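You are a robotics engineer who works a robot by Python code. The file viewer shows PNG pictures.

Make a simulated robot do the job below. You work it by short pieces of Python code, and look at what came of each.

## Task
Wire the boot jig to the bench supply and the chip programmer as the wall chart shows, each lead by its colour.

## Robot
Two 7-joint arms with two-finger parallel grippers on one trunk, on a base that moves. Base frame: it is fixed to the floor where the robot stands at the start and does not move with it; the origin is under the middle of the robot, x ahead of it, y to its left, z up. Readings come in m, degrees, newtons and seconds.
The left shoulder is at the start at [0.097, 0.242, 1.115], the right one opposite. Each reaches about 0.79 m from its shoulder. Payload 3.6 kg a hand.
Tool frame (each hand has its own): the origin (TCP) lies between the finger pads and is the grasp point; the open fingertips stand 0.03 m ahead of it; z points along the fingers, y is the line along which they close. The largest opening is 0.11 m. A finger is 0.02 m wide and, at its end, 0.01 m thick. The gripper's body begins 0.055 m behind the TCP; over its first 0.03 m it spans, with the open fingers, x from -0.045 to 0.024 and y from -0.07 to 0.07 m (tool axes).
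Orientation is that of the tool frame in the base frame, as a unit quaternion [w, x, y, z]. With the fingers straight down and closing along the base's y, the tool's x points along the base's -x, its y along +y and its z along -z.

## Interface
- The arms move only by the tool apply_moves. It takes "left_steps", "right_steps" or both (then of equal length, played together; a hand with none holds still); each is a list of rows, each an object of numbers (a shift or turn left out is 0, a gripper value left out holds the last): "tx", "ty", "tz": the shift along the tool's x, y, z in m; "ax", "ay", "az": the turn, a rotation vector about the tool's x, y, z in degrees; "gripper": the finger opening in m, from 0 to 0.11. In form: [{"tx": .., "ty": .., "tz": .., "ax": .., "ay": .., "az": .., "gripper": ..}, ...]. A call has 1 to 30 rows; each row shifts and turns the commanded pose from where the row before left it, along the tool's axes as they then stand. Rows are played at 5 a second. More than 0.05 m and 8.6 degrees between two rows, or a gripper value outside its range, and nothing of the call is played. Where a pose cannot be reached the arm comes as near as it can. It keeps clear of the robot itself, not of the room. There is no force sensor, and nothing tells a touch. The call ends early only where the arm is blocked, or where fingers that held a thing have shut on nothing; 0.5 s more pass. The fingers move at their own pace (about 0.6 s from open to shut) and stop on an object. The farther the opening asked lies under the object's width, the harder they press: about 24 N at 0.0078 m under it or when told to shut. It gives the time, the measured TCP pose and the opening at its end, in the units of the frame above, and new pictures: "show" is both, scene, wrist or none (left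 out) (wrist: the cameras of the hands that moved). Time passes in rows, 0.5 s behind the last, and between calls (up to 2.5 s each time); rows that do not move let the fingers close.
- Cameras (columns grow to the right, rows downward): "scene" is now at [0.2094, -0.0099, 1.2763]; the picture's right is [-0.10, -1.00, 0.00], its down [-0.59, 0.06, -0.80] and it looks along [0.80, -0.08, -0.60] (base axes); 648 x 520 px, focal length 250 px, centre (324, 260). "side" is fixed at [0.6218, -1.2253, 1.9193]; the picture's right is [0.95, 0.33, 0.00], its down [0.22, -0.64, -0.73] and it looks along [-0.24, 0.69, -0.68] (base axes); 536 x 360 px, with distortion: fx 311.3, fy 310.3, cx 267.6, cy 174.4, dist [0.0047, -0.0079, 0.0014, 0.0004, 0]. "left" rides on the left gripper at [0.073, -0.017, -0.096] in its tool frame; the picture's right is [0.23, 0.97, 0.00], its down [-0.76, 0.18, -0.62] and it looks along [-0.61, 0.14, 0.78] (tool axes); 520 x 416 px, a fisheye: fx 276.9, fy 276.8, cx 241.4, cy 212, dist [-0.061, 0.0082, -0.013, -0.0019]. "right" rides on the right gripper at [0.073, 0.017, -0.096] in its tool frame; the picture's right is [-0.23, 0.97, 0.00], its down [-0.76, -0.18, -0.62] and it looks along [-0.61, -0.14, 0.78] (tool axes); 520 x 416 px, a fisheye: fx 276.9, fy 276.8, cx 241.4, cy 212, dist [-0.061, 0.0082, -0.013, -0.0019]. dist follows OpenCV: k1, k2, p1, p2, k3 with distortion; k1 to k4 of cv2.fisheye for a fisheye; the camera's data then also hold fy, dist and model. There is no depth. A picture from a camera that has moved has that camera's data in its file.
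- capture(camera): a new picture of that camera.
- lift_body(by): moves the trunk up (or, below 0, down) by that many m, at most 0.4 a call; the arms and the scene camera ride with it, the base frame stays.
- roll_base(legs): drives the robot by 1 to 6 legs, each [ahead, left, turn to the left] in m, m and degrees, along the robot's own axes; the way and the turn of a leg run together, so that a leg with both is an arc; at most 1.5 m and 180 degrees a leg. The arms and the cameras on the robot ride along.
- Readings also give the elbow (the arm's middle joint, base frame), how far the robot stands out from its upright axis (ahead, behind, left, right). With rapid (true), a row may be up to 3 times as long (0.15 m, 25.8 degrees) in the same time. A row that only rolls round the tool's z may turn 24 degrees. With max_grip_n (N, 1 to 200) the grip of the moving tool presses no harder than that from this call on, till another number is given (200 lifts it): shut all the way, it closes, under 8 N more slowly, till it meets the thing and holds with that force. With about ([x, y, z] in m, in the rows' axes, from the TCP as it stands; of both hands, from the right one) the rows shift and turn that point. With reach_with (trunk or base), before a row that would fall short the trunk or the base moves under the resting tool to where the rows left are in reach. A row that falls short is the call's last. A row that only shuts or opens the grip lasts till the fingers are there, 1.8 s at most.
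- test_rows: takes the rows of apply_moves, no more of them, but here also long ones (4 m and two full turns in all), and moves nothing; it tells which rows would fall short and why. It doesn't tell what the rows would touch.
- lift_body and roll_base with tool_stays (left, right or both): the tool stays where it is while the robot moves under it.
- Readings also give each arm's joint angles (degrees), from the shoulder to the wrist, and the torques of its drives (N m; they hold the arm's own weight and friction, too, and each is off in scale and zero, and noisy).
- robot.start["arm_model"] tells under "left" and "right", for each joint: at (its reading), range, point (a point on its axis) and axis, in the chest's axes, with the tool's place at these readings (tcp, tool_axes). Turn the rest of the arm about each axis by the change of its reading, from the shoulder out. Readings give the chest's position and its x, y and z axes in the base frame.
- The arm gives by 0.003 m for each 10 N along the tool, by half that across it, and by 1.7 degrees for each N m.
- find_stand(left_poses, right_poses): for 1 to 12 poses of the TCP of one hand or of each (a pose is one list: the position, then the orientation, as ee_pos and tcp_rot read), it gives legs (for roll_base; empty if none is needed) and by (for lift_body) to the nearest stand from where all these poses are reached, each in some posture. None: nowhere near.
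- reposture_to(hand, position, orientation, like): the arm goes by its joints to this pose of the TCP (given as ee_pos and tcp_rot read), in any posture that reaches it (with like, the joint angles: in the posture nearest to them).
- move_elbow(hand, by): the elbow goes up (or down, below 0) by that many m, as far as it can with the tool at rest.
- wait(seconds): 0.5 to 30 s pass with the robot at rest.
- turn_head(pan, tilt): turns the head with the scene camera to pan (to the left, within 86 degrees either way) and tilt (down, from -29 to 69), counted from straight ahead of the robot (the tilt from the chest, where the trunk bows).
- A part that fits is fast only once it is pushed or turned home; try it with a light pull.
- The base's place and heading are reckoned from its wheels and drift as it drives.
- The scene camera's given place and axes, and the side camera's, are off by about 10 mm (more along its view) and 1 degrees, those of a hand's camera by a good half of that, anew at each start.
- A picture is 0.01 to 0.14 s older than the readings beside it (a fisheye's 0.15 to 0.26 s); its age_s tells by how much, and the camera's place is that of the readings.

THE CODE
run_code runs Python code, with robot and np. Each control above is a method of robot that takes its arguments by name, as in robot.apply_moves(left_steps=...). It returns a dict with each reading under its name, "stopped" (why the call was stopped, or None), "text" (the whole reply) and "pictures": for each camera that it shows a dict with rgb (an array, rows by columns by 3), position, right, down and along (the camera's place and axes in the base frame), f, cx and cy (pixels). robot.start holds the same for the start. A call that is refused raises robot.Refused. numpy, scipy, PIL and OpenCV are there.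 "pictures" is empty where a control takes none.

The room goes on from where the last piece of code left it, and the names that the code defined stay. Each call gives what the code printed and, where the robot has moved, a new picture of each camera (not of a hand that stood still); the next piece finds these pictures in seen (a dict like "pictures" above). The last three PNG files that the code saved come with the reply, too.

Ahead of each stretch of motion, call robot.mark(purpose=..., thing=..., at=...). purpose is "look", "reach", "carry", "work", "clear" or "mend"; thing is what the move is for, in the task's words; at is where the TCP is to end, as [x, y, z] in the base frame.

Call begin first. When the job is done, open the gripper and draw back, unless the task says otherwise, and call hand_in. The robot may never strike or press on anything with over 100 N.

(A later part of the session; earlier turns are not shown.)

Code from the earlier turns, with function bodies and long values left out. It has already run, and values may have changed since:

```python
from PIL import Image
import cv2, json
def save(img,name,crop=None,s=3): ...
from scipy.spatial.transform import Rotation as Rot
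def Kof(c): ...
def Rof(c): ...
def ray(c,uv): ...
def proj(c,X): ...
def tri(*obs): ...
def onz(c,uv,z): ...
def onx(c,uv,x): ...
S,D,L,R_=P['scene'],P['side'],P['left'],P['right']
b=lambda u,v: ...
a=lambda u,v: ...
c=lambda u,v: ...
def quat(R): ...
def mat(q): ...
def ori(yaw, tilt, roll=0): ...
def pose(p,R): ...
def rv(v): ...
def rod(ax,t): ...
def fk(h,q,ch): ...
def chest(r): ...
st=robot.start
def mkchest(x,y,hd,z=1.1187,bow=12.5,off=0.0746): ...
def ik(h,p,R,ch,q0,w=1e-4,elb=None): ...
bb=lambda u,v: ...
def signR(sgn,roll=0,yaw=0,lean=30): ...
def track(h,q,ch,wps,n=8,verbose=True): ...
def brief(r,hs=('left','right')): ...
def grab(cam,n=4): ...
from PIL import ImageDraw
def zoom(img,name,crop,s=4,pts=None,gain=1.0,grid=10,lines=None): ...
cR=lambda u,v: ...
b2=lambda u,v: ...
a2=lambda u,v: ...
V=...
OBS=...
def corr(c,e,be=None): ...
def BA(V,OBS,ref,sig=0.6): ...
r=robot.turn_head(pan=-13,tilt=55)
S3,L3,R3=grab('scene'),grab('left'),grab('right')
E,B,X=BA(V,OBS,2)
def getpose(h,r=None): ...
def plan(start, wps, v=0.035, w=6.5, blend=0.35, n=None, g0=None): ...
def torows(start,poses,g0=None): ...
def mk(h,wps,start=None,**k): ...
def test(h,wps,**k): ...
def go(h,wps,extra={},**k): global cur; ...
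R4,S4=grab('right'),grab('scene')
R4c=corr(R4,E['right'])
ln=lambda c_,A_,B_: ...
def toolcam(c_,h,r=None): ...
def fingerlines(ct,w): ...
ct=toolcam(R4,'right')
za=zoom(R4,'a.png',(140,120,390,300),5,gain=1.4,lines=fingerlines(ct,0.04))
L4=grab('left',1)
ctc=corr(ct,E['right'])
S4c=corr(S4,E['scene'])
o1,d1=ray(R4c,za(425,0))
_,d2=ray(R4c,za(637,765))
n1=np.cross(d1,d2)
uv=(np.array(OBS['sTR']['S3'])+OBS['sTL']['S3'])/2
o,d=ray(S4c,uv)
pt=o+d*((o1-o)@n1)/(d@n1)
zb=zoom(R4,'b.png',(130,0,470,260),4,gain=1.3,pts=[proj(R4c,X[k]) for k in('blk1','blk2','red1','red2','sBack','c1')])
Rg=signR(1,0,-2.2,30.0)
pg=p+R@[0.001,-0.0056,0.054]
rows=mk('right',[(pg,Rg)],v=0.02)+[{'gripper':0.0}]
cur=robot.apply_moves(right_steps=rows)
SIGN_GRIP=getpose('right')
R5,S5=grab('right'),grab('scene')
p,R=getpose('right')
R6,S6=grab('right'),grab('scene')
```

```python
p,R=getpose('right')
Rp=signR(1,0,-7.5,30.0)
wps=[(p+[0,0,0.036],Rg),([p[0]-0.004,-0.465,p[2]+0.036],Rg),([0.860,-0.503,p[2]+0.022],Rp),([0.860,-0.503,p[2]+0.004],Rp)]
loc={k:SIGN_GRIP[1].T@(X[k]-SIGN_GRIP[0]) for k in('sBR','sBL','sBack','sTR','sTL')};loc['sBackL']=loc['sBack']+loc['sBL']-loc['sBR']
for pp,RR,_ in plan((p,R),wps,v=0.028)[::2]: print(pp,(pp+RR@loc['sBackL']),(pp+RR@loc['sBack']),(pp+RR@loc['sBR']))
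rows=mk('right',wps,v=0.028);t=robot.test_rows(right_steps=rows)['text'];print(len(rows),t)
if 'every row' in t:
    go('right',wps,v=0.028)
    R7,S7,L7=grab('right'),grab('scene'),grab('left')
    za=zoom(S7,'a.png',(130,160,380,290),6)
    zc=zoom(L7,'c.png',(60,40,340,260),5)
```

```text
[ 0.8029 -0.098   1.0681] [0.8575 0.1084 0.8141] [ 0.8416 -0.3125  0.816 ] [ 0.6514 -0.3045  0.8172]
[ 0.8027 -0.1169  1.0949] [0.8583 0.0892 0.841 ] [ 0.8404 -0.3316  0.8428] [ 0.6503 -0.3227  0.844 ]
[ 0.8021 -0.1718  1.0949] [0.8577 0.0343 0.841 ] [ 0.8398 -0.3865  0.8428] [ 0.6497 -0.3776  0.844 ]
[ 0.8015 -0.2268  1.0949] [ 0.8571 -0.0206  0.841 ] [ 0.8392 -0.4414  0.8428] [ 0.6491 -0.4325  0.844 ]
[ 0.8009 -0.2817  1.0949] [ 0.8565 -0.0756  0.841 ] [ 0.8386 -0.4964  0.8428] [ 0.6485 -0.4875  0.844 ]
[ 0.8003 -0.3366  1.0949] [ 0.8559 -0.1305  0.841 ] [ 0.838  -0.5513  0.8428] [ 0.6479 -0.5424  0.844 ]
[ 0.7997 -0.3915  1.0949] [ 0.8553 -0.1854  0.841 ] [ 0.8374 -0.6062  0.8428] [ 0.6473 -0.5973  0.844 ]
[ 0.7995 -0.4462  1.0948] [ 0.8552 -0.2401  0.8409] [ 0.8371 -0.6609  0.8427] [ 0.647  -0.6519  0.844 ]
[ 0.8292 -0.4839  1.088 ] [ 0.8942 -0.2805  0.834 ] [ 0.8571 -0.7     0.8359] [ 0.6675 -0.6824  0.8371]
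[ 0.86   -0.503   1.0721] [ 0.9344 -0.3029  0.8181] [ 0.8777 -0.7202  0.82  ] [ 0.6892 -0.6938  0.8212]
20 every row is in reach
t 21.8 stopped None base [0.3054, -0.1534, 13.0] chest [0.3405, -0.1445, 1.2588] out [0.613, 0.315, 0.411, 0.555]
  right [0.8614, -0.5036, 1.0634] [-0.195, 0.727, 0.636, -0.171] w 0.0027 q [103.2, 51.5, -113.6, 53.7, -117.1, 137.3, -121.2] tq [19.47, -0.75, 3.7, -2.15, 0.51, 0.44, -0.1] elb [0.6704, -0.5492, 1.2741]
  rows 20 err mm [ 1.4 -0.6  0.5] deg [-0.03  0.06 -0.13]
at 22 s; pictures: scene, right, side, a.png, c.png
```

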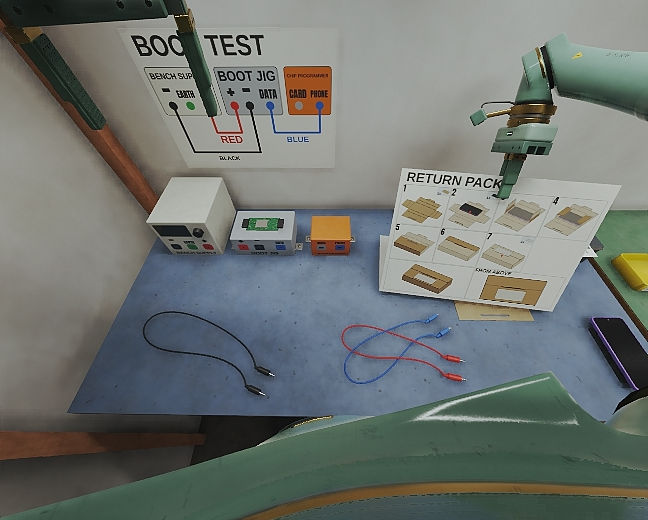

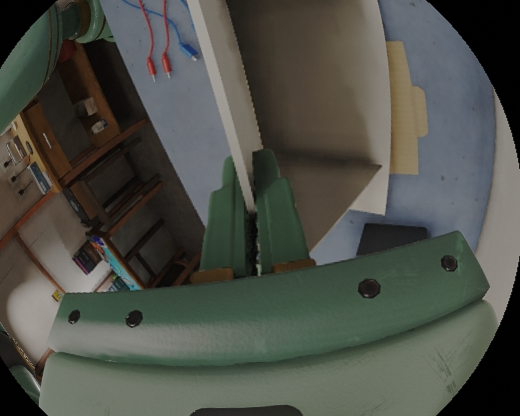

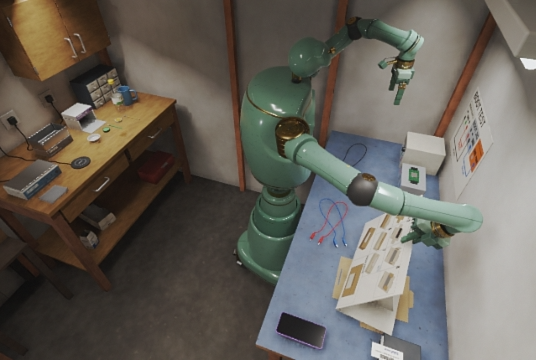

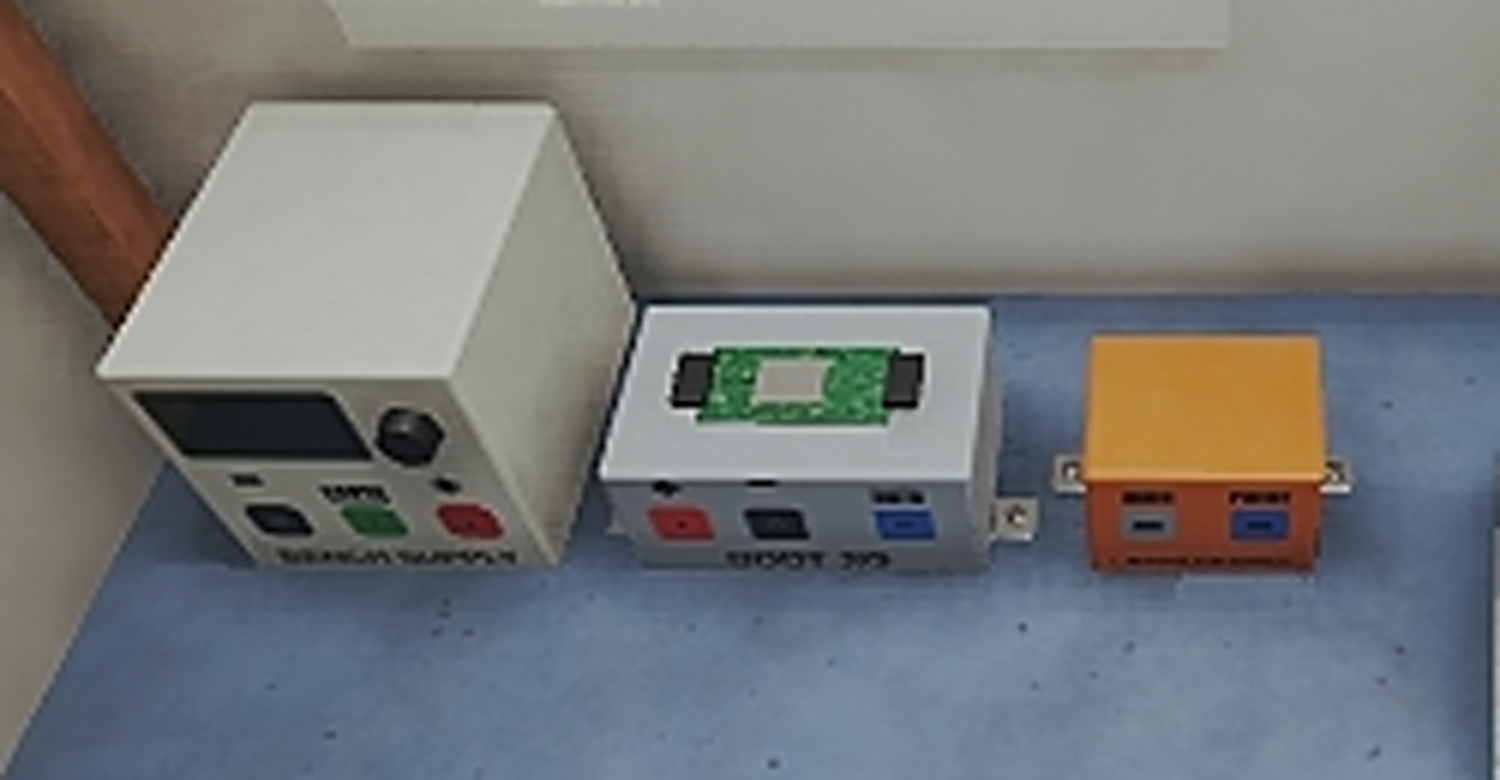

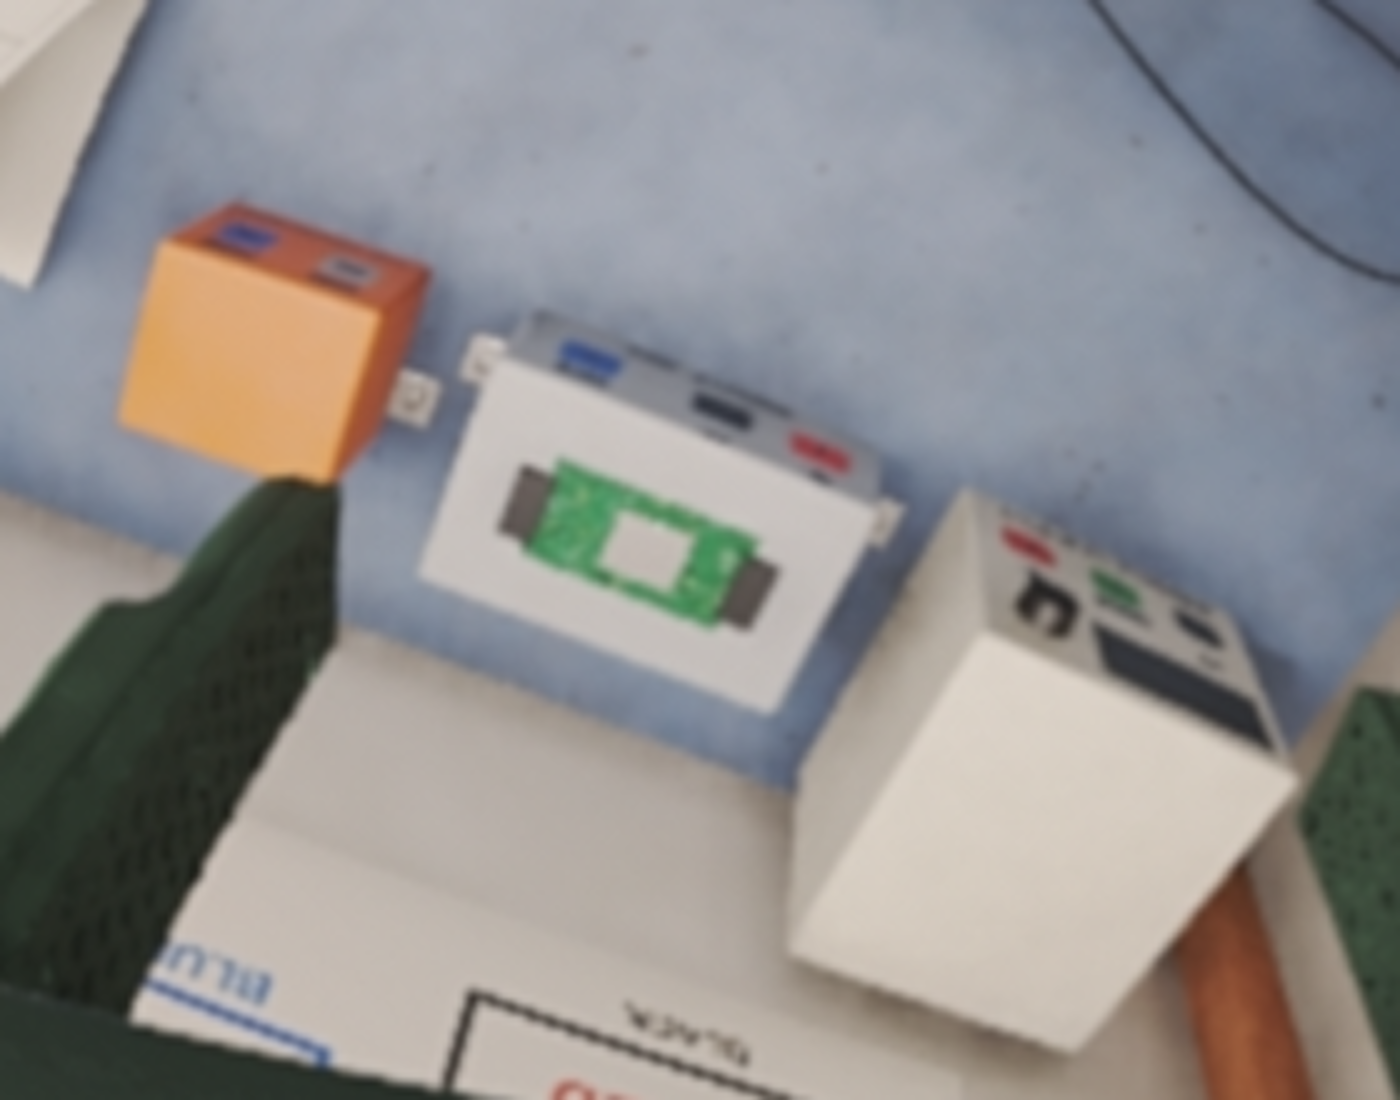

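```python
V.update({'S7':(S7,'scene',2),'L7':(L7,'left',2),'R4':(R4,'right',2)})
for n,uv in dict(blk1=(118,151),blk2=(182,152),red1=(423,875),red2=(484,893),sBack=(965,783),c1=(650,982)).items(): OBS[n]['R4']=zb(*uv)
for n,(s_,l_) in dict(supM=((279,520),(1199,629)),supP=((470,522),(1029,545)),jigP=((681,523),(820,453)),jigM=((777,523),(722,411)),jigD=((905,524),(590,358)),card=((1149,524),(348,270)),phone=((1259,524),(247,238)),
  jigTLF=((598,478),(878,508)),jigTRF=((971,480),(499,356)),jigTLB=((645,306),(769,716)),jigTRB=((991,307),(418,574)),prTLF=((1083,479),(378,313)),prTRF=((1328,479),(160,241)),prTRB=((1319,336),(118,421))).items():
    OBS[n]={'S7':za(*s_),'L7':zc(*l_)}
OBS['supTRF']['S7']=za(450,378)
OBS['prTLF']['R4']=zb(996,303);OBS['prTRF']['R4']=zb(1013,650);OBS['prTRB']['R4']=zb(1277,686);OBS['jigTRB']['R4']=zb(1328,171)
OBS['prTRF']['D']=b(546,654);OBS['prTRB']['D']=b(657,676);OBS['jigTRF']['D']=b(553,527);OBS['jigTLF']['D']=b(563,414);OBS['jigTRB']['D']=b(681,556)
E,B,X=BA(V,OBS,2)
for k in E: print(k,E[k][:3]*1000,np.degrees(E[k][3:]))
for k in X: print(k,X[k])
z1=zoom(S7,'a.png',(410,305,470,345),20)
z2=zoom(R3,'b.png',(175,28,220,66),24,gain=1.3)
z3=zoom(R7,'c.png',(135,25,215,90),14,gain=1.3)
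```

```text
rms 0.5496027539498684 2.195348993177198
scene [-3.9711  2.9323 -2.7798] [ 0.2374 -0.4191  0.0083]
side [-1.3686 -3.9322 10.9923] [-0.6158 -0.1194  0.075 ]
left [ 4.0751  0.1259 -0.8285] [-0.4433  0.8302  0.5112]
right [-3.5043  2.4645  5.744 ] [-0.0586 -0.0594  0.5119]
sTR [ 0.8031 -0.3083  1.0617]
sTL [0.8206 0.1134 1.0614]
sBR [ 0.6513 -0.3016  0.805 ]
sBL [0.6685 0.1189 0.8034]
sBack [ 0.8421 -0.31    0.8021]
tFL [0.4755 0.3965 0.7923]
tFR [ 0.459  -0.8868  0.7944]
c1 [ 0.6712 -0.4661  0.8014]
c5 [ 0.6687 -0.6482  0.7999]
c3 [ 0.8572 -0.401   0.8009]
c4 [ 0.9346 -0.4708  0.8006]
c6 [ 0.9314 -0.6533  0.8006]
red1 [ 0.5393 -0.4124  0.8049]
red2 [ 0.5779 -0.421   0.8046]
blk1 [0.5153 0.0152 0.804 ]
blk2 [0.5527 0.0008 0.8042]
supTLF [0.875  0.3128 0.9368]
supTLB [1.0529 0.3115 0.9386]
green [0.8721 0.2393 0.8399]
arrow2 [ 0.7735 -0.0457  0.9963]
arrow7 [ 0.7232 -0.1408  0.9168]
supTRB [1.0507 0.1633 0.9377]
supTRF [0.8742 0.1678 0.9319]
supM [0.874  0.285  0.8386]
supP [0.8726 0.1947 0.8383]
jigP [0.8727 0.0952 0.8372]
jigM [0.8717 0.0497 0.8382]
jigD [ 0.871  -0.0106  0.8381]
card [ 0.8699 -0.1249  0.8388]
phone [ 0.8704 -0.1764  0.838 ]
jigTLF [0.8707 0.1219 0.8733]
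jigTRF [ 0.8711 -0.044   0.8697]
jigTLB [0.9813 0.1223 0.8732]
jigTRB [ 0.9791 -0.0461  0.8713]
prTLF [ 0.8708 -0.0976  0.8714]
prTRF [ 0.8688 -0.2055  0.8713]
prTRB [ 0.9576 -0.2058  0.8723]
at 22 s; pictures: a.png, b.png, c.png
```

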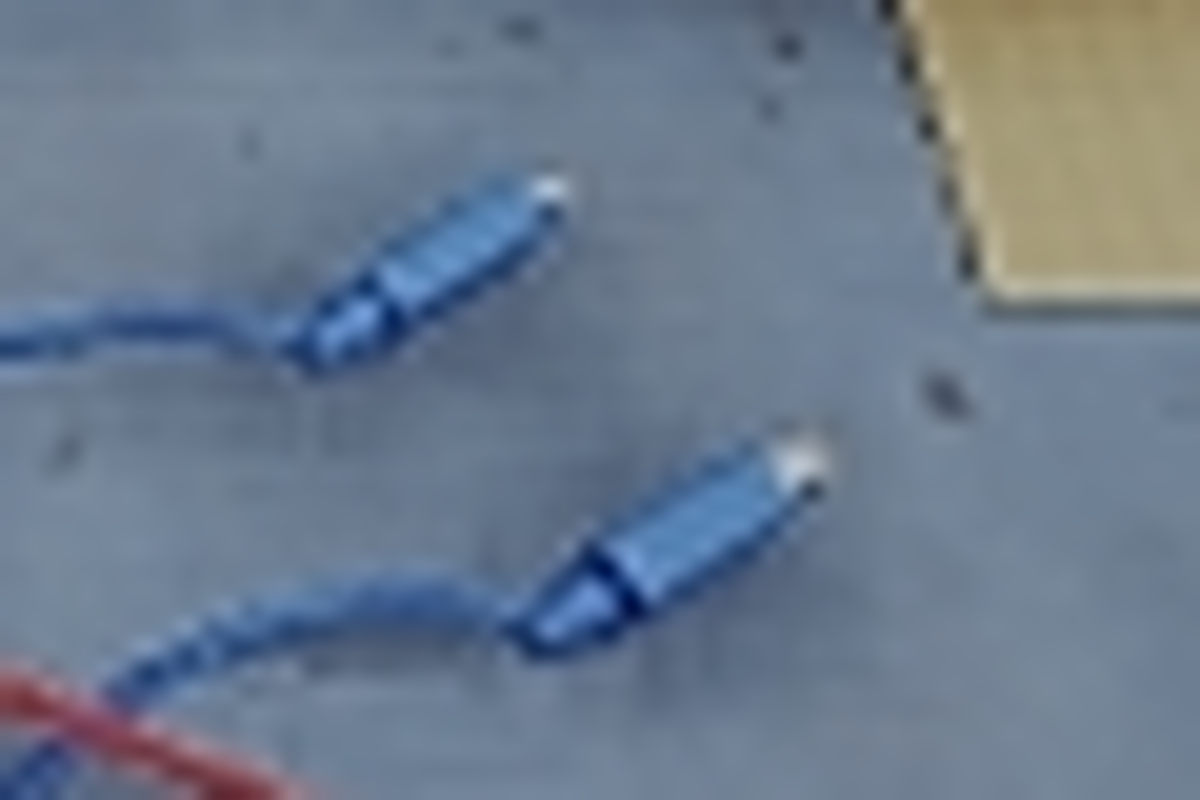

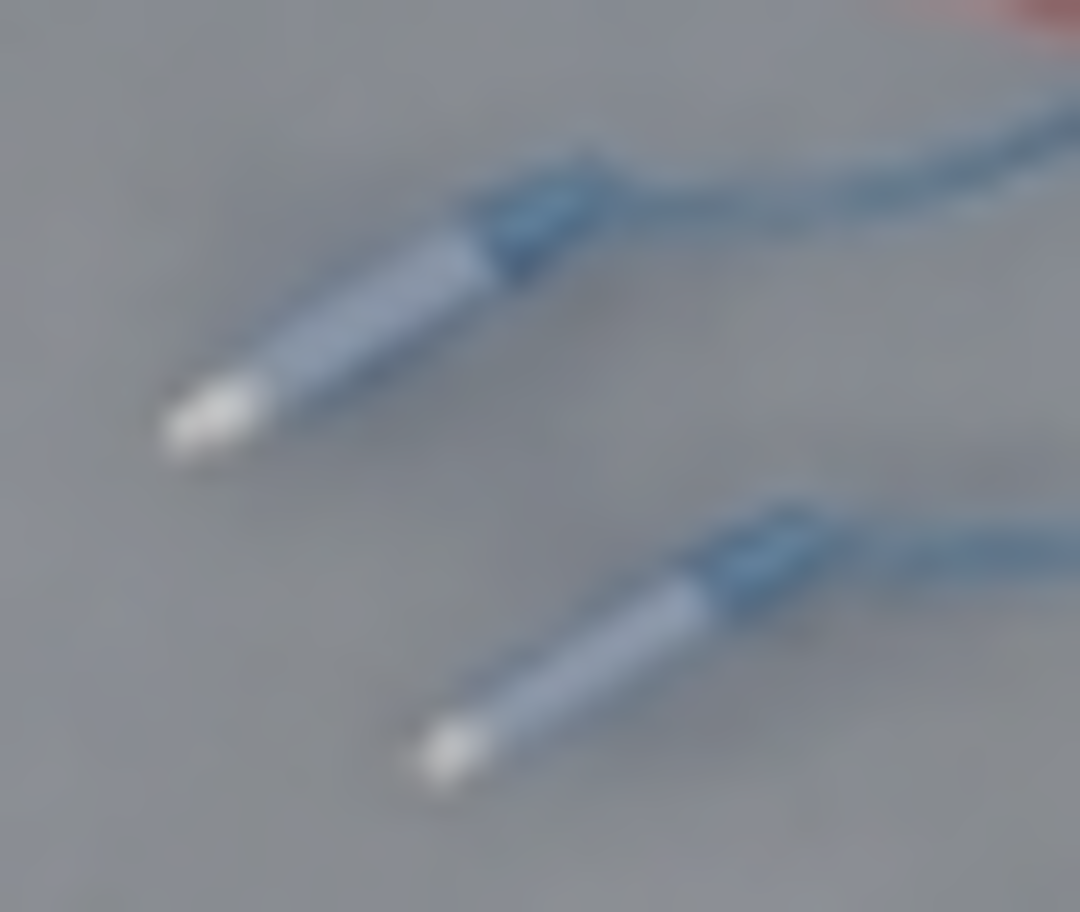

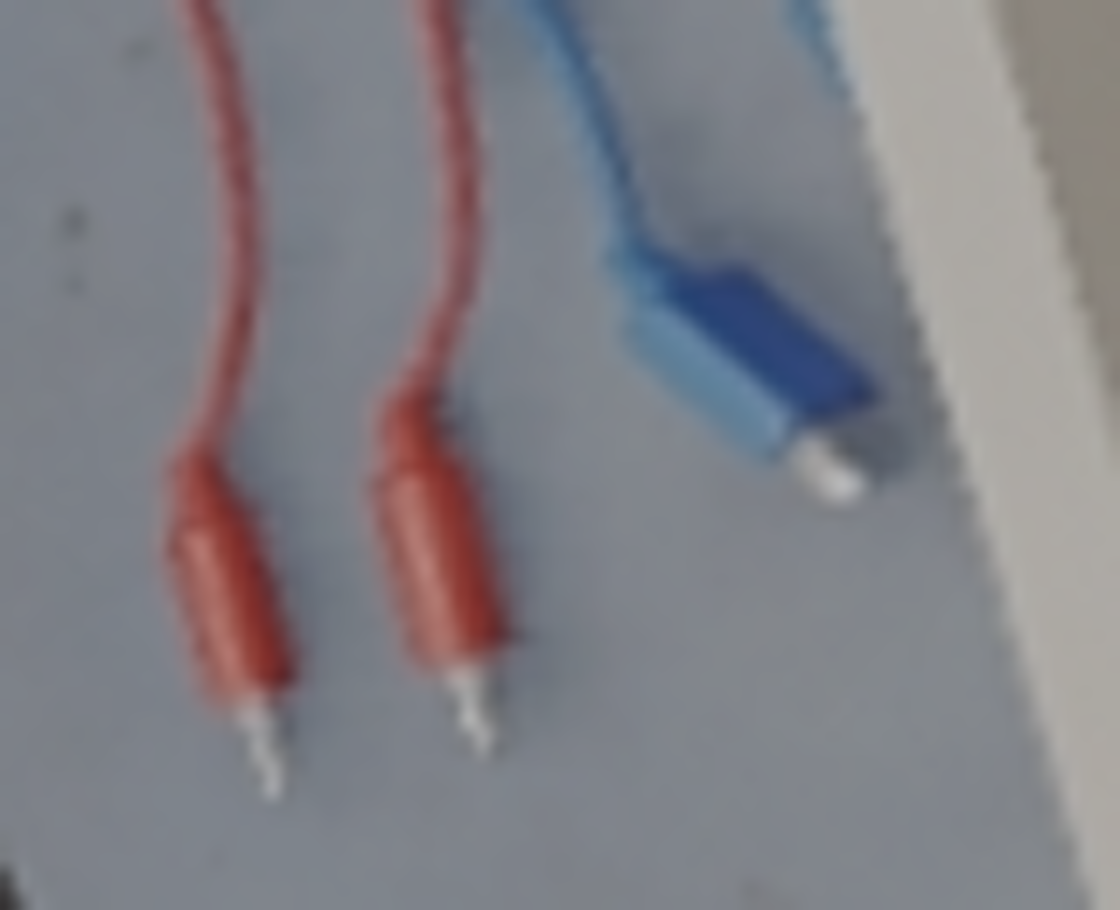

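```python
S7c,R3c,R7c=corr(S7,E['scene']),corr(R3,E['right']),corr(R7,E['right'])
for n,(s_,r_,z) in dict(Cf=((525,195),(485,722),.812),Cr=((385,290),(697,590),.812),Ct=((310,352),(820,525),.806),Af=((772,462),(268,378),.816),Ar=((618,582),(478,250),.816),At=((520,640),(605,180),.808)).items():
    print(n,onz(S7c,z1(*s_),z),onz(R3c,z2(*r_),z),tri((S7c,z1(*s_)),(R3c,z2(*r_))))
print(tri((R7c,z3(777,442)),(R3c,z2(268,378))),tri((R7c,z3(640,318)),(R3c,z2(478,250))))
ZT=0.7995
def hd(y): return np.array([np.cos(np.radians(y)),np.sin(np.radians(y)),0])
def tcp_for(G,R): return np.array(G)-R@[0,0,0.03]
p,R=getpose('right')
pd=p+[0,0,-0.008]
Rc=ori(-50,15)
hov=tcp_for([0.665,-0.388,0.865],Rc)
wps=[(pd-0.062*R[:,2],R),([0.80,-0.47,1.135],ori(-80,-5,-15)),([0.69,-0.40,1.06],ori(-58,10)),(hov,Rc)]
print(R,ori(-97.5,0,-30))
test('right',[(pd,R)]+wps)
track('right',np.array(cur['right_joint angles']),chest(cur),[(str(i),w[0],w[1]) for i,w in enumerate(wps)]+[('g',hov-[0,0,.06],Rc),('ins',tcp_for([0.84,-0.01,0.84],ori(0,15)),ori(0,15))])
```

```text
Cf [ 0.6798 -0.4065  0.812 ] [ 0.6786 -0.4083  0.812 ] (array([ 0.6794, -0.4077,  0.8113]), [0.0011, 0.0011])
Cr [ 0.6676 -0.3865  0.812 ] [ 0.6674 -0.3889  0.812 ] (array([ 0.6683, -0.3886,  0.8088]), [0.001, 0.001])
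Ct [ 0.6622 -0.3781  0.806 ] [ 0.6623 -0.3785  0.806 ] (array([ 0.6624, -0.3785,  0.8052]), [0.0001, 0.0001])
Af [ 0.6447 -0.4251  0.816 ] [ 0.6427 -0.4253  0.816 ] (array([ 0.6431, -0.4241,  0.8191]), [0.0008, 0.0008])
Ar [ 0.6304 -0.4032  0.816 ] [ 0.6323 -0.4062  0.816 ] (array([ 0.6327, -0.4071,  0.8084]), [0.0004, 0.0004])
At [ 0.6263 -0.3937  0.808 ] [ 0.6266 -0.3959  0.808 ] (array([ 0.6272, -0.396 ,  0.8039]), [0.0007, 0.0007])
(array([ 0.6427, -0.4269,  0.8115]), [0.0008, 0.0008]) (array([ 0.6323, -0.4069,  0.8124]), [0.0001, 0.0001])
[[ 0.1328  0.8578 -0.4965]
 [ 0.9911 -0.1152  0.066 ]
 [-0.0006 -0.5009 -0.8655]] [[ 0.1305  0.8586 -0.4957]
 [ 0.9914 -0.113   0.0653]
 [ 0.     -0.5    -0.866 ]]
18 rows
every row is in reach
0 [ 107.   40. -125.   33. -119.  149. -142.] err 0.0000 elbow [ 0.7  -0.5   1.29] reach 0.592
1 [ 115.   69. -105.   93. -120.  132. -110.] err 0.0000 elbow [ 0.6  -0.62  1.3 ] reach 0.454
2 [ 107.   77. -105.  140. -135.  113.  -83.] err 0.0000 elbow [ 0.58 -0.64  1.27] reach 0.260
3 [  84.   63. -122.  135. -163.   94.  -61.] err 0.0000 elbow [ 0.62 -0.6   1.21] reach 0.283
g [  86.   53. -137.  126. -163.   79.  -46.] err 0.0000 elbow [ 0.66 -0.56  1.2 ] reach 0.324
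ins [  84.   -6. -117.   55. -121.   71. -116.] err 0.0000 elbow [ 0.69 -0.25  1.18] reach 0.559
at 22 s; pictures: scene, side
```

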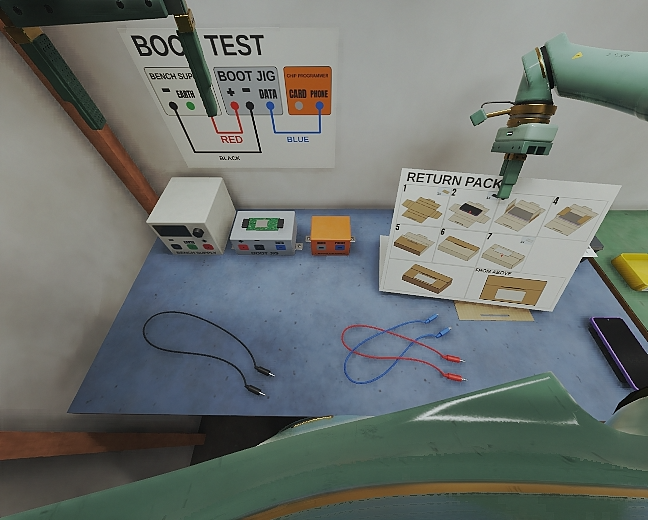

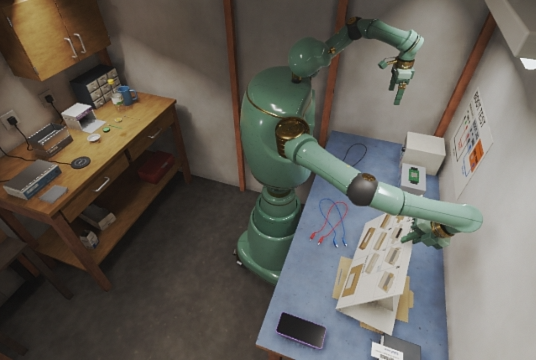

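```python
p,R=getpose('right')
pd=p+[0,0,-0.0085]
robot.mark(purpose='carry',thing='RETURN PACK sign that blocks the boot jig',at=[float(x) for x in pd])
go('right',[(pd,R)],n=3)
SIGN_PARK=getpose('right');R8=grab('right')
robot.mark(purpose='clear',thing='RETURN PACK sign that blocks the boot jig',at=[float(x) for x in pd-0.062*R[:,2]])
cur=robot.apply_moves(right_steps=[{'gripper':0.03},{'tz':-0.012},{'tz':-0.022},{'tz':-0.020},{'tz':-0.008}]);brief(cur,('right',))
R9=grab('right')
p,R=getpose('right')
Rc=ori(-60,15)
hov=tcp_for([0.670,-0.392,0.842],Rc)
wps=[([0.80,-0.47,1.135],ori(-82,-3,-15)),([0.68,-0.385,1.03],ori(-63,12)),(hov,Rc)]
robot.mark(purpose='reach',thing='blue lead, small plug',at=[float(x) for x in tcp_for([0.673,-0.398,0.812],Rc)])
t=robot.test_rows(right_steps=mk('right',wps+[(tcp_for([0.68,-0.392,0.803],Rc),Rc)]))['text'];print(t)
if 'every row' in t:
    go('right',wps,blend=0.5)
    R10,S10=grab('right',6),grab('scene')
    z1=zoom(R10,'a.png',(140,50,340,200),7,gain=1.3)
```

```text
t 22.7 stopped None base [0.3054, -0.1533, 13.0] chest [0.3396, -0.1433, 1.258] out [0.612, 0.315, 0.412, 0.554]
  right [0.8609, -0.5032, 1.0554] [-0.195, 0.727, 0.635, -0.172] w 0.0027 q [102.0, 51.6, -112.9, 53.7, -116.6, 135.9, -120.2] tq [17.0, -0.98, 2.81, -2.11, 0.37, 0.29, -0.16] elb [0.6721, -0.5472, 1.2708]
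  rows 3 err mm [-0.5  0.4  0.5] deg [-0.09  0.11 -0.06]
t 24.9 stopped None base [0.3054, -0.1533, 13.0] chest [0.34, -0.1436, 1.2579] out [0.637, 0.315, 0.412, 0.561]
  right [0.8922, -0.5079, 1.1084] [-0.195, 0.727, 0.636, -0.172] w 0.0297 q [107.3, 40.5, -125.0, 33.6, -118.4, 148.8, -141.2] tq [19.79, -1.01, 2.29, -3.16, 0.23, 0.12, -0.06] elb [0.698, -0.4995, 1.2937]
every row is in reach
t 28.5 stopped None base [0.3054, -0.1534, 13.0] chest [0.3399, -0.1436, 1.2575] out [0.508, 0.315, 0.412, 0.574]
  right [0.6642, -0.3849, 0.8705] [0.113, 0.496, 0.858, -0.065] w 0.0297 q [77.2, 61.8, -117.0, 130.3, -162.6, 93.9, -54.0] tq [11.05, 1.81, 3.14, 2.69, 0.04, -0.01, -0.11] elb [0.6233, -0.5994, 1.1902]
  rows 15 err mm [-1.9  0.4 -0.5] deg [ 0.03 -0.02 -0.06]
at 28 s; pictures: scene, right, side, a.png
```

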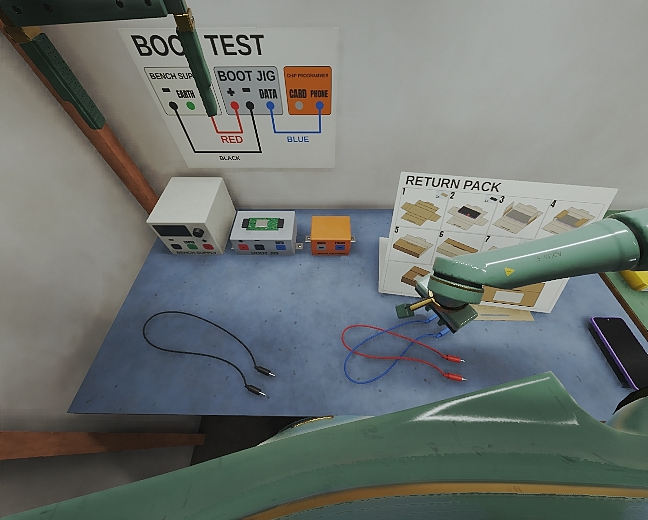

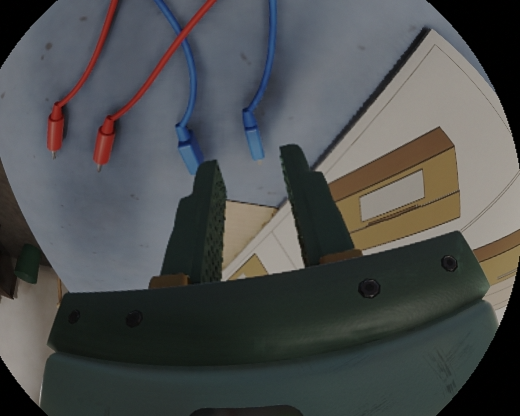

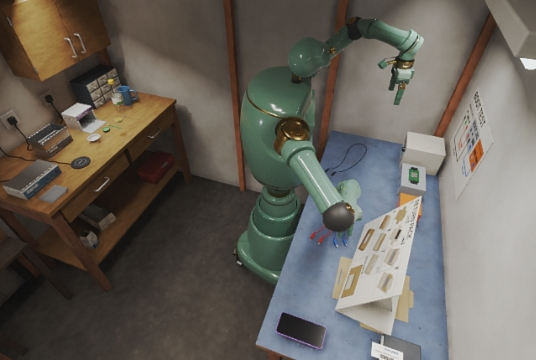

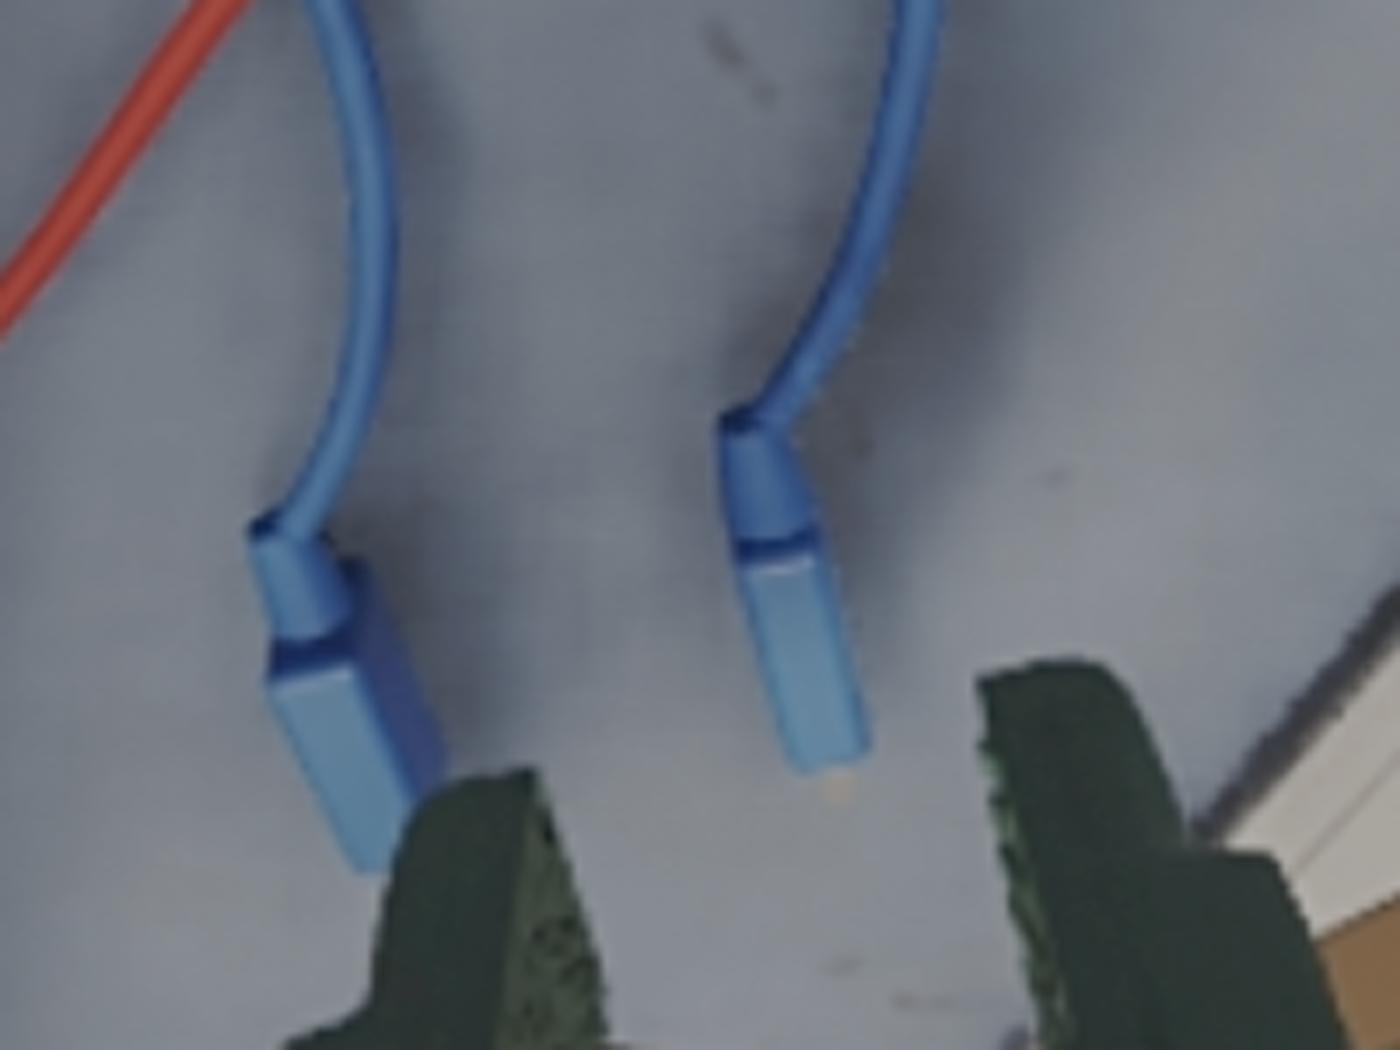

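```python
for c_ in (S3,S4,S5,S6,S7,S10): print(c_['position'],c_['right'],c_['along'])
def orth(R): u,_,v=np.linalg.svd(R);return u@v
MOUNT={'right':(np.array([0.073,0.017,-0.0957]),orth(np.array([[-0.2275,-0.7614,-0.607],[0.9738,-0.1775,-0.1422],[0,-0.6235,0.7818]]))),
       'left':(np.array([0.073,-0.017,-0.0957]),orth(np.array([[0.2275,-0.7614,-0.607],[0.9738,0.1775,0.1422],[0,-0.6235,0.7818]])))}
def tcpof(c_,h):
    m=MOUNT[h];R=orth(Rof(c_))@m[1].T;return c_['position']-R@m[0],R
for c_,rd in ((R_,st['right_ee_pos']),(R4,[0.8348,-0.0988,1.0966]),(R5,[0.8041,-0.0979,1.0544]),(R6,[0.8029,-0.098,1.0589]),(R7,[0.8614,-0.5036,1.0634]),(R8,[0.8609,-0.5032,1.0554]),(R9,[0.8922,-0.5079,1.1084]),(R10,cur['right_ee_pos'])):
    p,R=tcpof(c_,'right');print(p,(p-rd)*1000,np.round(quat(R),4))
p8,Q8=tcpof(R8,'right');p9,Q9=tcpof(R9,'right');print(Q8.T@(p9-p8),np.degrees(Rot.from_matrix(Q8.T@Q9).as_rotvec()))
g=lambda c_:cv2.cvtColor(c_['rgb'],cv2.COLOR_RGB2GRAY).astype(np.float32)
for c_ in (S4,S5,S6,S7,S10): print(cv2.phaseCorrelate(g(S3)[300:410,130:280],g(c_)[300:410,130:280]))
z2=zoom(R10,'b.png',(0,0,400,300),3.5,gain=1.3)
z3=zoom(S7,'c.png',(340,280,500,400),9)
```

```text
[ 0.44   -0.1401  1.3893] [-0.0036 -1.      0.    ] [ 0.5725 -0.0021 -0.8199]
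[ 0.4402 -0.1399  1.3893] [-0.0036 -1.      0.0002] [ 0.5723 -0.0022 -0.8201]
[ 0.4402 -0.14    1.3893] [-0.0036 -1.      0.0001] [ 0.5723 -0.0022 -0.82  ]
[ 0.4405 -0.1398  1.3892] [-0.0036 -1.      0.0003] [ 0.5721 -0.0023 -0.8202]
[ 0.4402 -0.1404  1.3901] [-0.0036 -1.     -0.0002] [ 0.5721 -0.0019 -0.8202]
[ 0.4398 -0.1402  1.3897] [-0.0036 -1.      0.    ] [ 0.5724 -0.0021 -0.8199]
[ 0.3368 -0.2361  1.1778] [-1.2682 -0.4458 -0.3616] [-0.0003  0.0005  1.      0.0007]
[ 0.8348 -0.1003  1.0948] [ 0.0031 -1.5169 -1.8447] [-0.1914  0.6963  0.6673 -0.1825]
[ 0.804  -0.0979  1.0536] [-0.1398  0.0374 -0.8318] [-0.1866  0.695   0.6708 -0.1795]
[ 0.8049 -0.0988  1.0579] [ 2.0051 -0.7571 -1.0346] [-0.1851  0.6944  0.672  -0.1786]
[ 0.8608 -0.5053  1.0632] [-0.603  -1.7072 -0.2367] [-0.1953  0.7265  0.6362 -0.1712]
[ 0.8602 -0.5045  1.0546] [-0.6796 -1.2944 -0.7736] [-0.1951  0.727   0.6356 -0.1714]
[ 0.8903 -0.5073  1.1071] [-1.8928  0.6143 -1.2514] [-0.1955  0.7267  0.636  -0.1706]
[ 0.6642 -0.3859  0.8706] [ 0.0172 -0.9571  0.0792] [ 0.1123  0.4954  0.859  -0.0639]
[ 0.0012 -0.0002 -0.0606] [-0.0308  0.0853 -0.0781]
((0.0025937557574593484, -0.02022172378985232), 0.9887305683559842)
((0.0034140185367022013, -0.056509216049263955), 1.0027062802844577)
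((-0.24829105941407192, -0.25689139152260054), 0.9374050023820665)
((-0.15976217948765736, 0.017292768233943434), 0.5955364119211832)
((-0.03226536146608794, -0.0021436531886820376), 0.5485804648929172)
at 28 s; pictures: b.png, c.png
```

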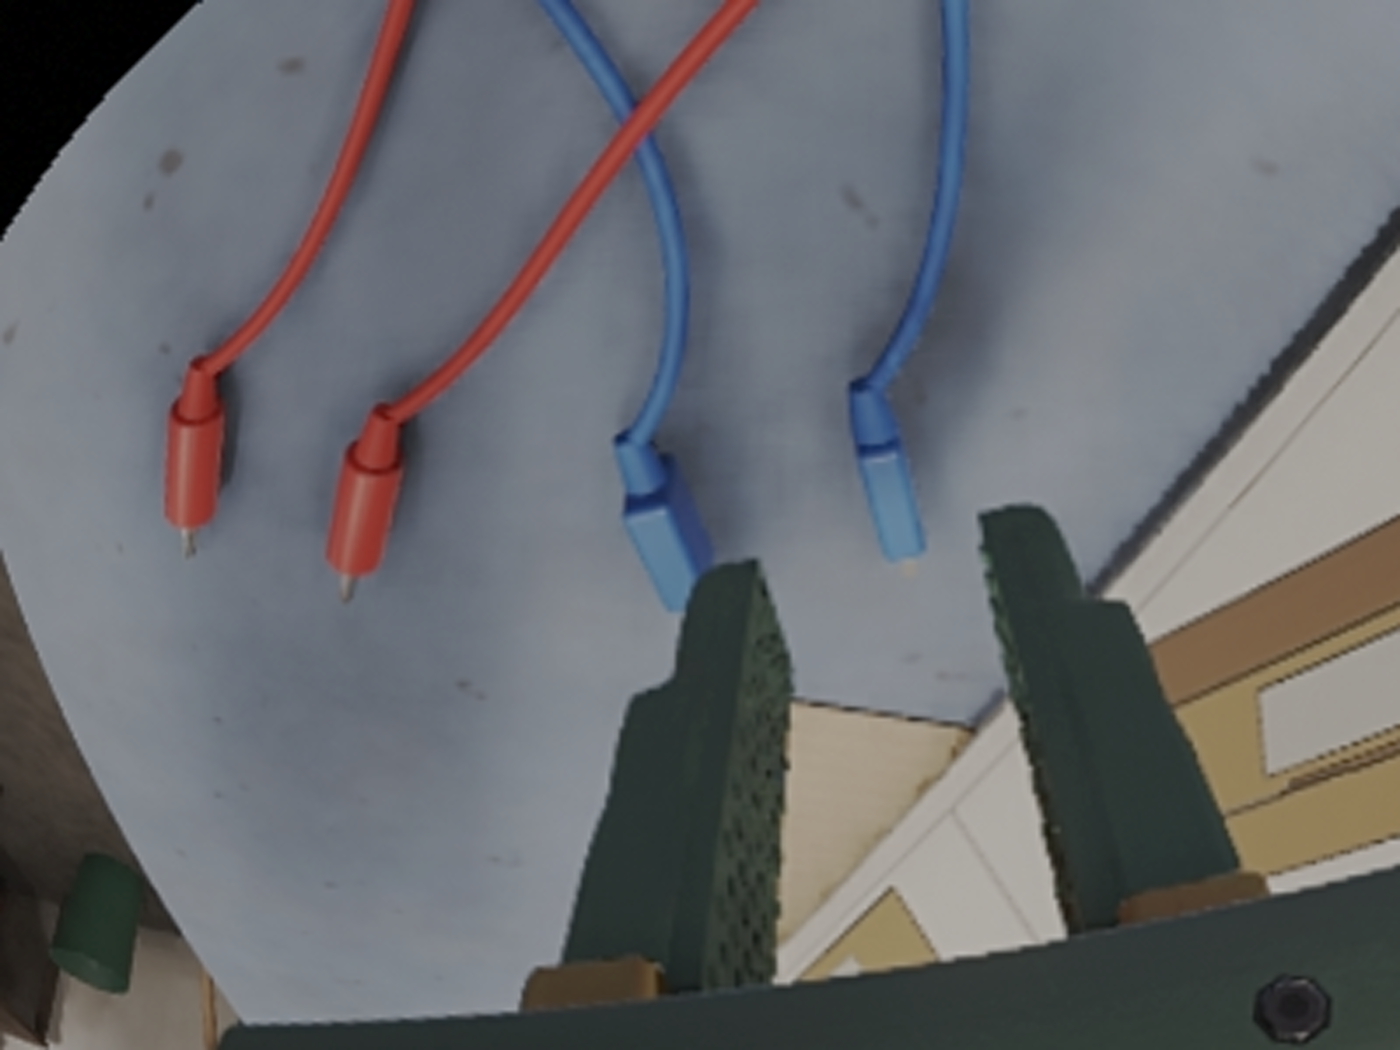

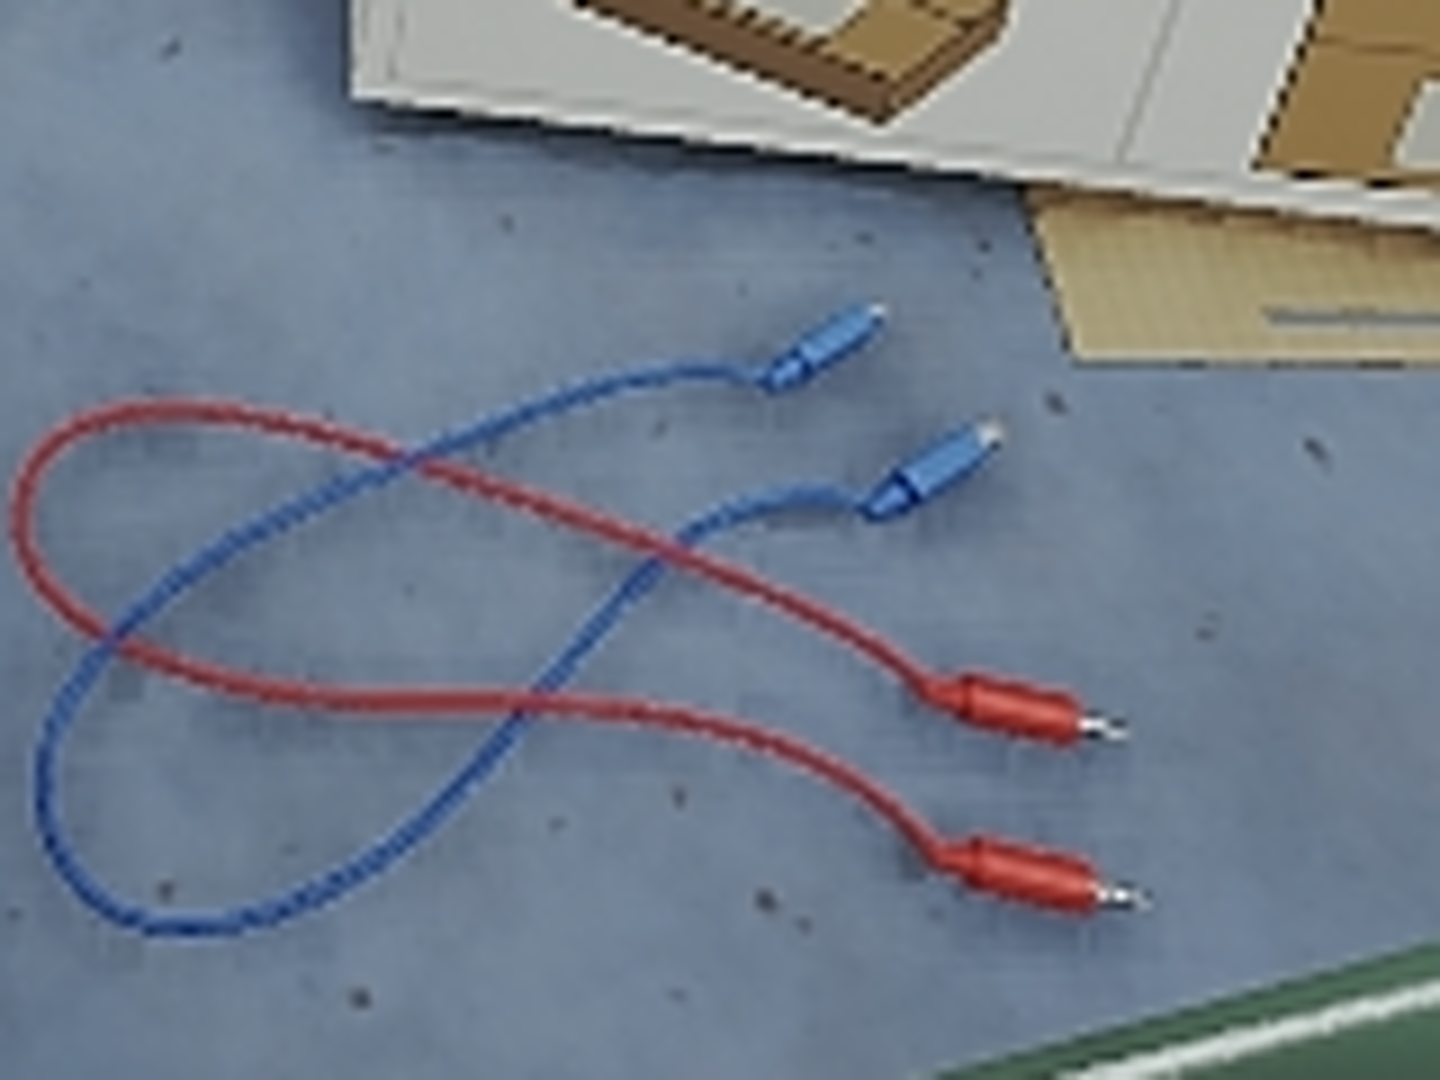

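```python
from scipy import ndimage as ndi
def ortho(c_,xr,yr,res,z):
    xs=np.arange(xr[0],xr[1],res);ys=np.arange(yr[0],yr[1],res);Xg,Yg=np.meshgrid(xs,ys,indexing='ij')
    uv=proj(c_,np.stack([Xg.ravel(),Yg.ravel(),np.full(Xg.size,z)],1)).reshape(*Xg.shape,2).astype(np.float32)
    return cv2.remap(c_['rgb'].astype(np.float32),uv[...,0],uv[...,1],cv2.INTER_CUBIC),xs,ys
def specks(c_,z,thr=0.035,xr=(0.46,1.0),yr=(-0.80,0.39),res=0.0007):
    im,xs,ys=ortho(c_,xr,yr,res,z);im=np.maximum(im,1)
    Bc=np.log(im[...,2]+im[...,1]);d=ndi.gaussian_filter(Bc,0.005/res)-ndi.gaussian_filter(Bc,0.0018/res)
    sm=ndi.gaussian_filter(im,(1.5,1.5,0));rb=sm[...,2]/sm[...,0];
    bad=(rb<0.93)|(rb>1.62)|(sm[...,2]<62)|(sm[...,1]>sm[...,2]*1.03)
    lab,n=ndi.label(d>thr*.6);sz=ndi.sum(lab>0,lab,np.arange(n+1));bad|=(sz[lab]*res**2>110e-6)&(lab>0)
    bad=ndi.maximum_filter(bad,int(0.016/res))
    pk=(d==ndi.maximum_filter(d,int(0.007/res)))&(d>thr)&~bad;out=[]
    for i,j in zip(*np.nonzero(pk)):
        if not(2<i<len(xs)-3 and 2<j<len(ys)-3): continue
        gx=np.array([d[i+2,j]-d[i-2,j],d[i,j+2]-d[i,j-2]])/4;hxy=(d[i+2,j+2]+d[i-2,j-2]-d[i+2,j-2]-d[i-2,j+2])/16
        H=np.array([[(d[i+2,j]+d[i-2,j]-2*d[i,j])/4,hxy],[hxy,(d[i,j+2]+d[i,j-2]-2*d[i,j])/4]]);ev=np.linalg.eigvalsh(H)
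        if ev[1]>=0 or ev[0]/ev[1]>4: continue
        o=-np.linalg.solve(H,gx);P_=np.array([xs[i]+o[0]*res,ys[j]+o[1]*res,z]);v=P_-c_['position']
        if -v[2]/np.linalg.norm(v)<0.33: continue
        out.append((P_,proj(c_,P_),d[i,j]))
    return out
V.update({'R5':(R5,'right',2),'R7':(R7,'right',2),'R9':(R9,'right',2),'R10':(R10,'right',2)})
SP={}
for k,(c_,cn,s) in V.items():
    if cn=='side': continue
    SP[k]=specks(corr(c_,E[cn],B.get(s)),ZT,thr=0.025);print(k,len(SP[k]))
im=Image.new('RGB',(1500,720),'white');d=ImageDraw.Draw(im)
for k,l in SP.items():
    col={'S':'blue','R':'red','L':'green'}[k[0]]
    if k=='R10': col='black'
    for P_,uv,s in l:
        x,y=(0.39-P_[1])*1250,(1.0-P_[0])*1250;d.ellipse([x-2,y-2,x+2,y+2],outline=col)
im.save('a.png')
tiles=[]
for c_ in (R3,R4,R10,R5):
    ct=corr(toolcam(R4,'right',{'right_ee_pos':tcpof(R4,'right')[0],'right_tcp_rot':quat(tcpof(R4,'right')[1])}),E['right'])
def tile(items,name,half=14,s=12,gain=1.6,cols=4):
    T=[];F=[]
    for c_,uv in items:
        u,v=int(round(uv[0])),int(round(uv[1]));zoom(c_,'t.png',(u-half,v-half,u+half,v+half),s,gain=gain,pts=[uv]);T.append(Image.open('t.png').copy());F.append((max(0,u-half),max(0,v-half)))
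    W=2*half*s;im=Image.new('RGB',(W*cols,W*((len(T)+cols-1)//cols)))
    for i,t in enumerate(T): im.paste(t,(W*(i%cols),W*(i//cols)))
    import os;os.remove('t.png');im.save(name)
    def f(x,y):
        i=int(y//W)*cols+int(x//W);return (F[i][0]+(x%W+.5)/s-.5,F[i][1]+(y%W+.5)/s-.5)
    return f
items=[]
for sg,xx in((1,.01),(-1,.01),(-1,-.01)):
    for c_,w in ((R3,.11),(R4,.04),(R10,.0297),(R9,.0297)): items.append((c_,proj(ct,[xx*.9,sg*w/2,0.029])))
tf=tile(items,'b.png')
```

```text
S0 100
R0 19
L0 18
S2 105
R2 26
L2 12
S3 110
L3 14
R3 30
S7 146
L7 23
R4 16
R5 7
R7 14
R9 19
R10 19
at 28 s; pictures: a.png, b.png
```

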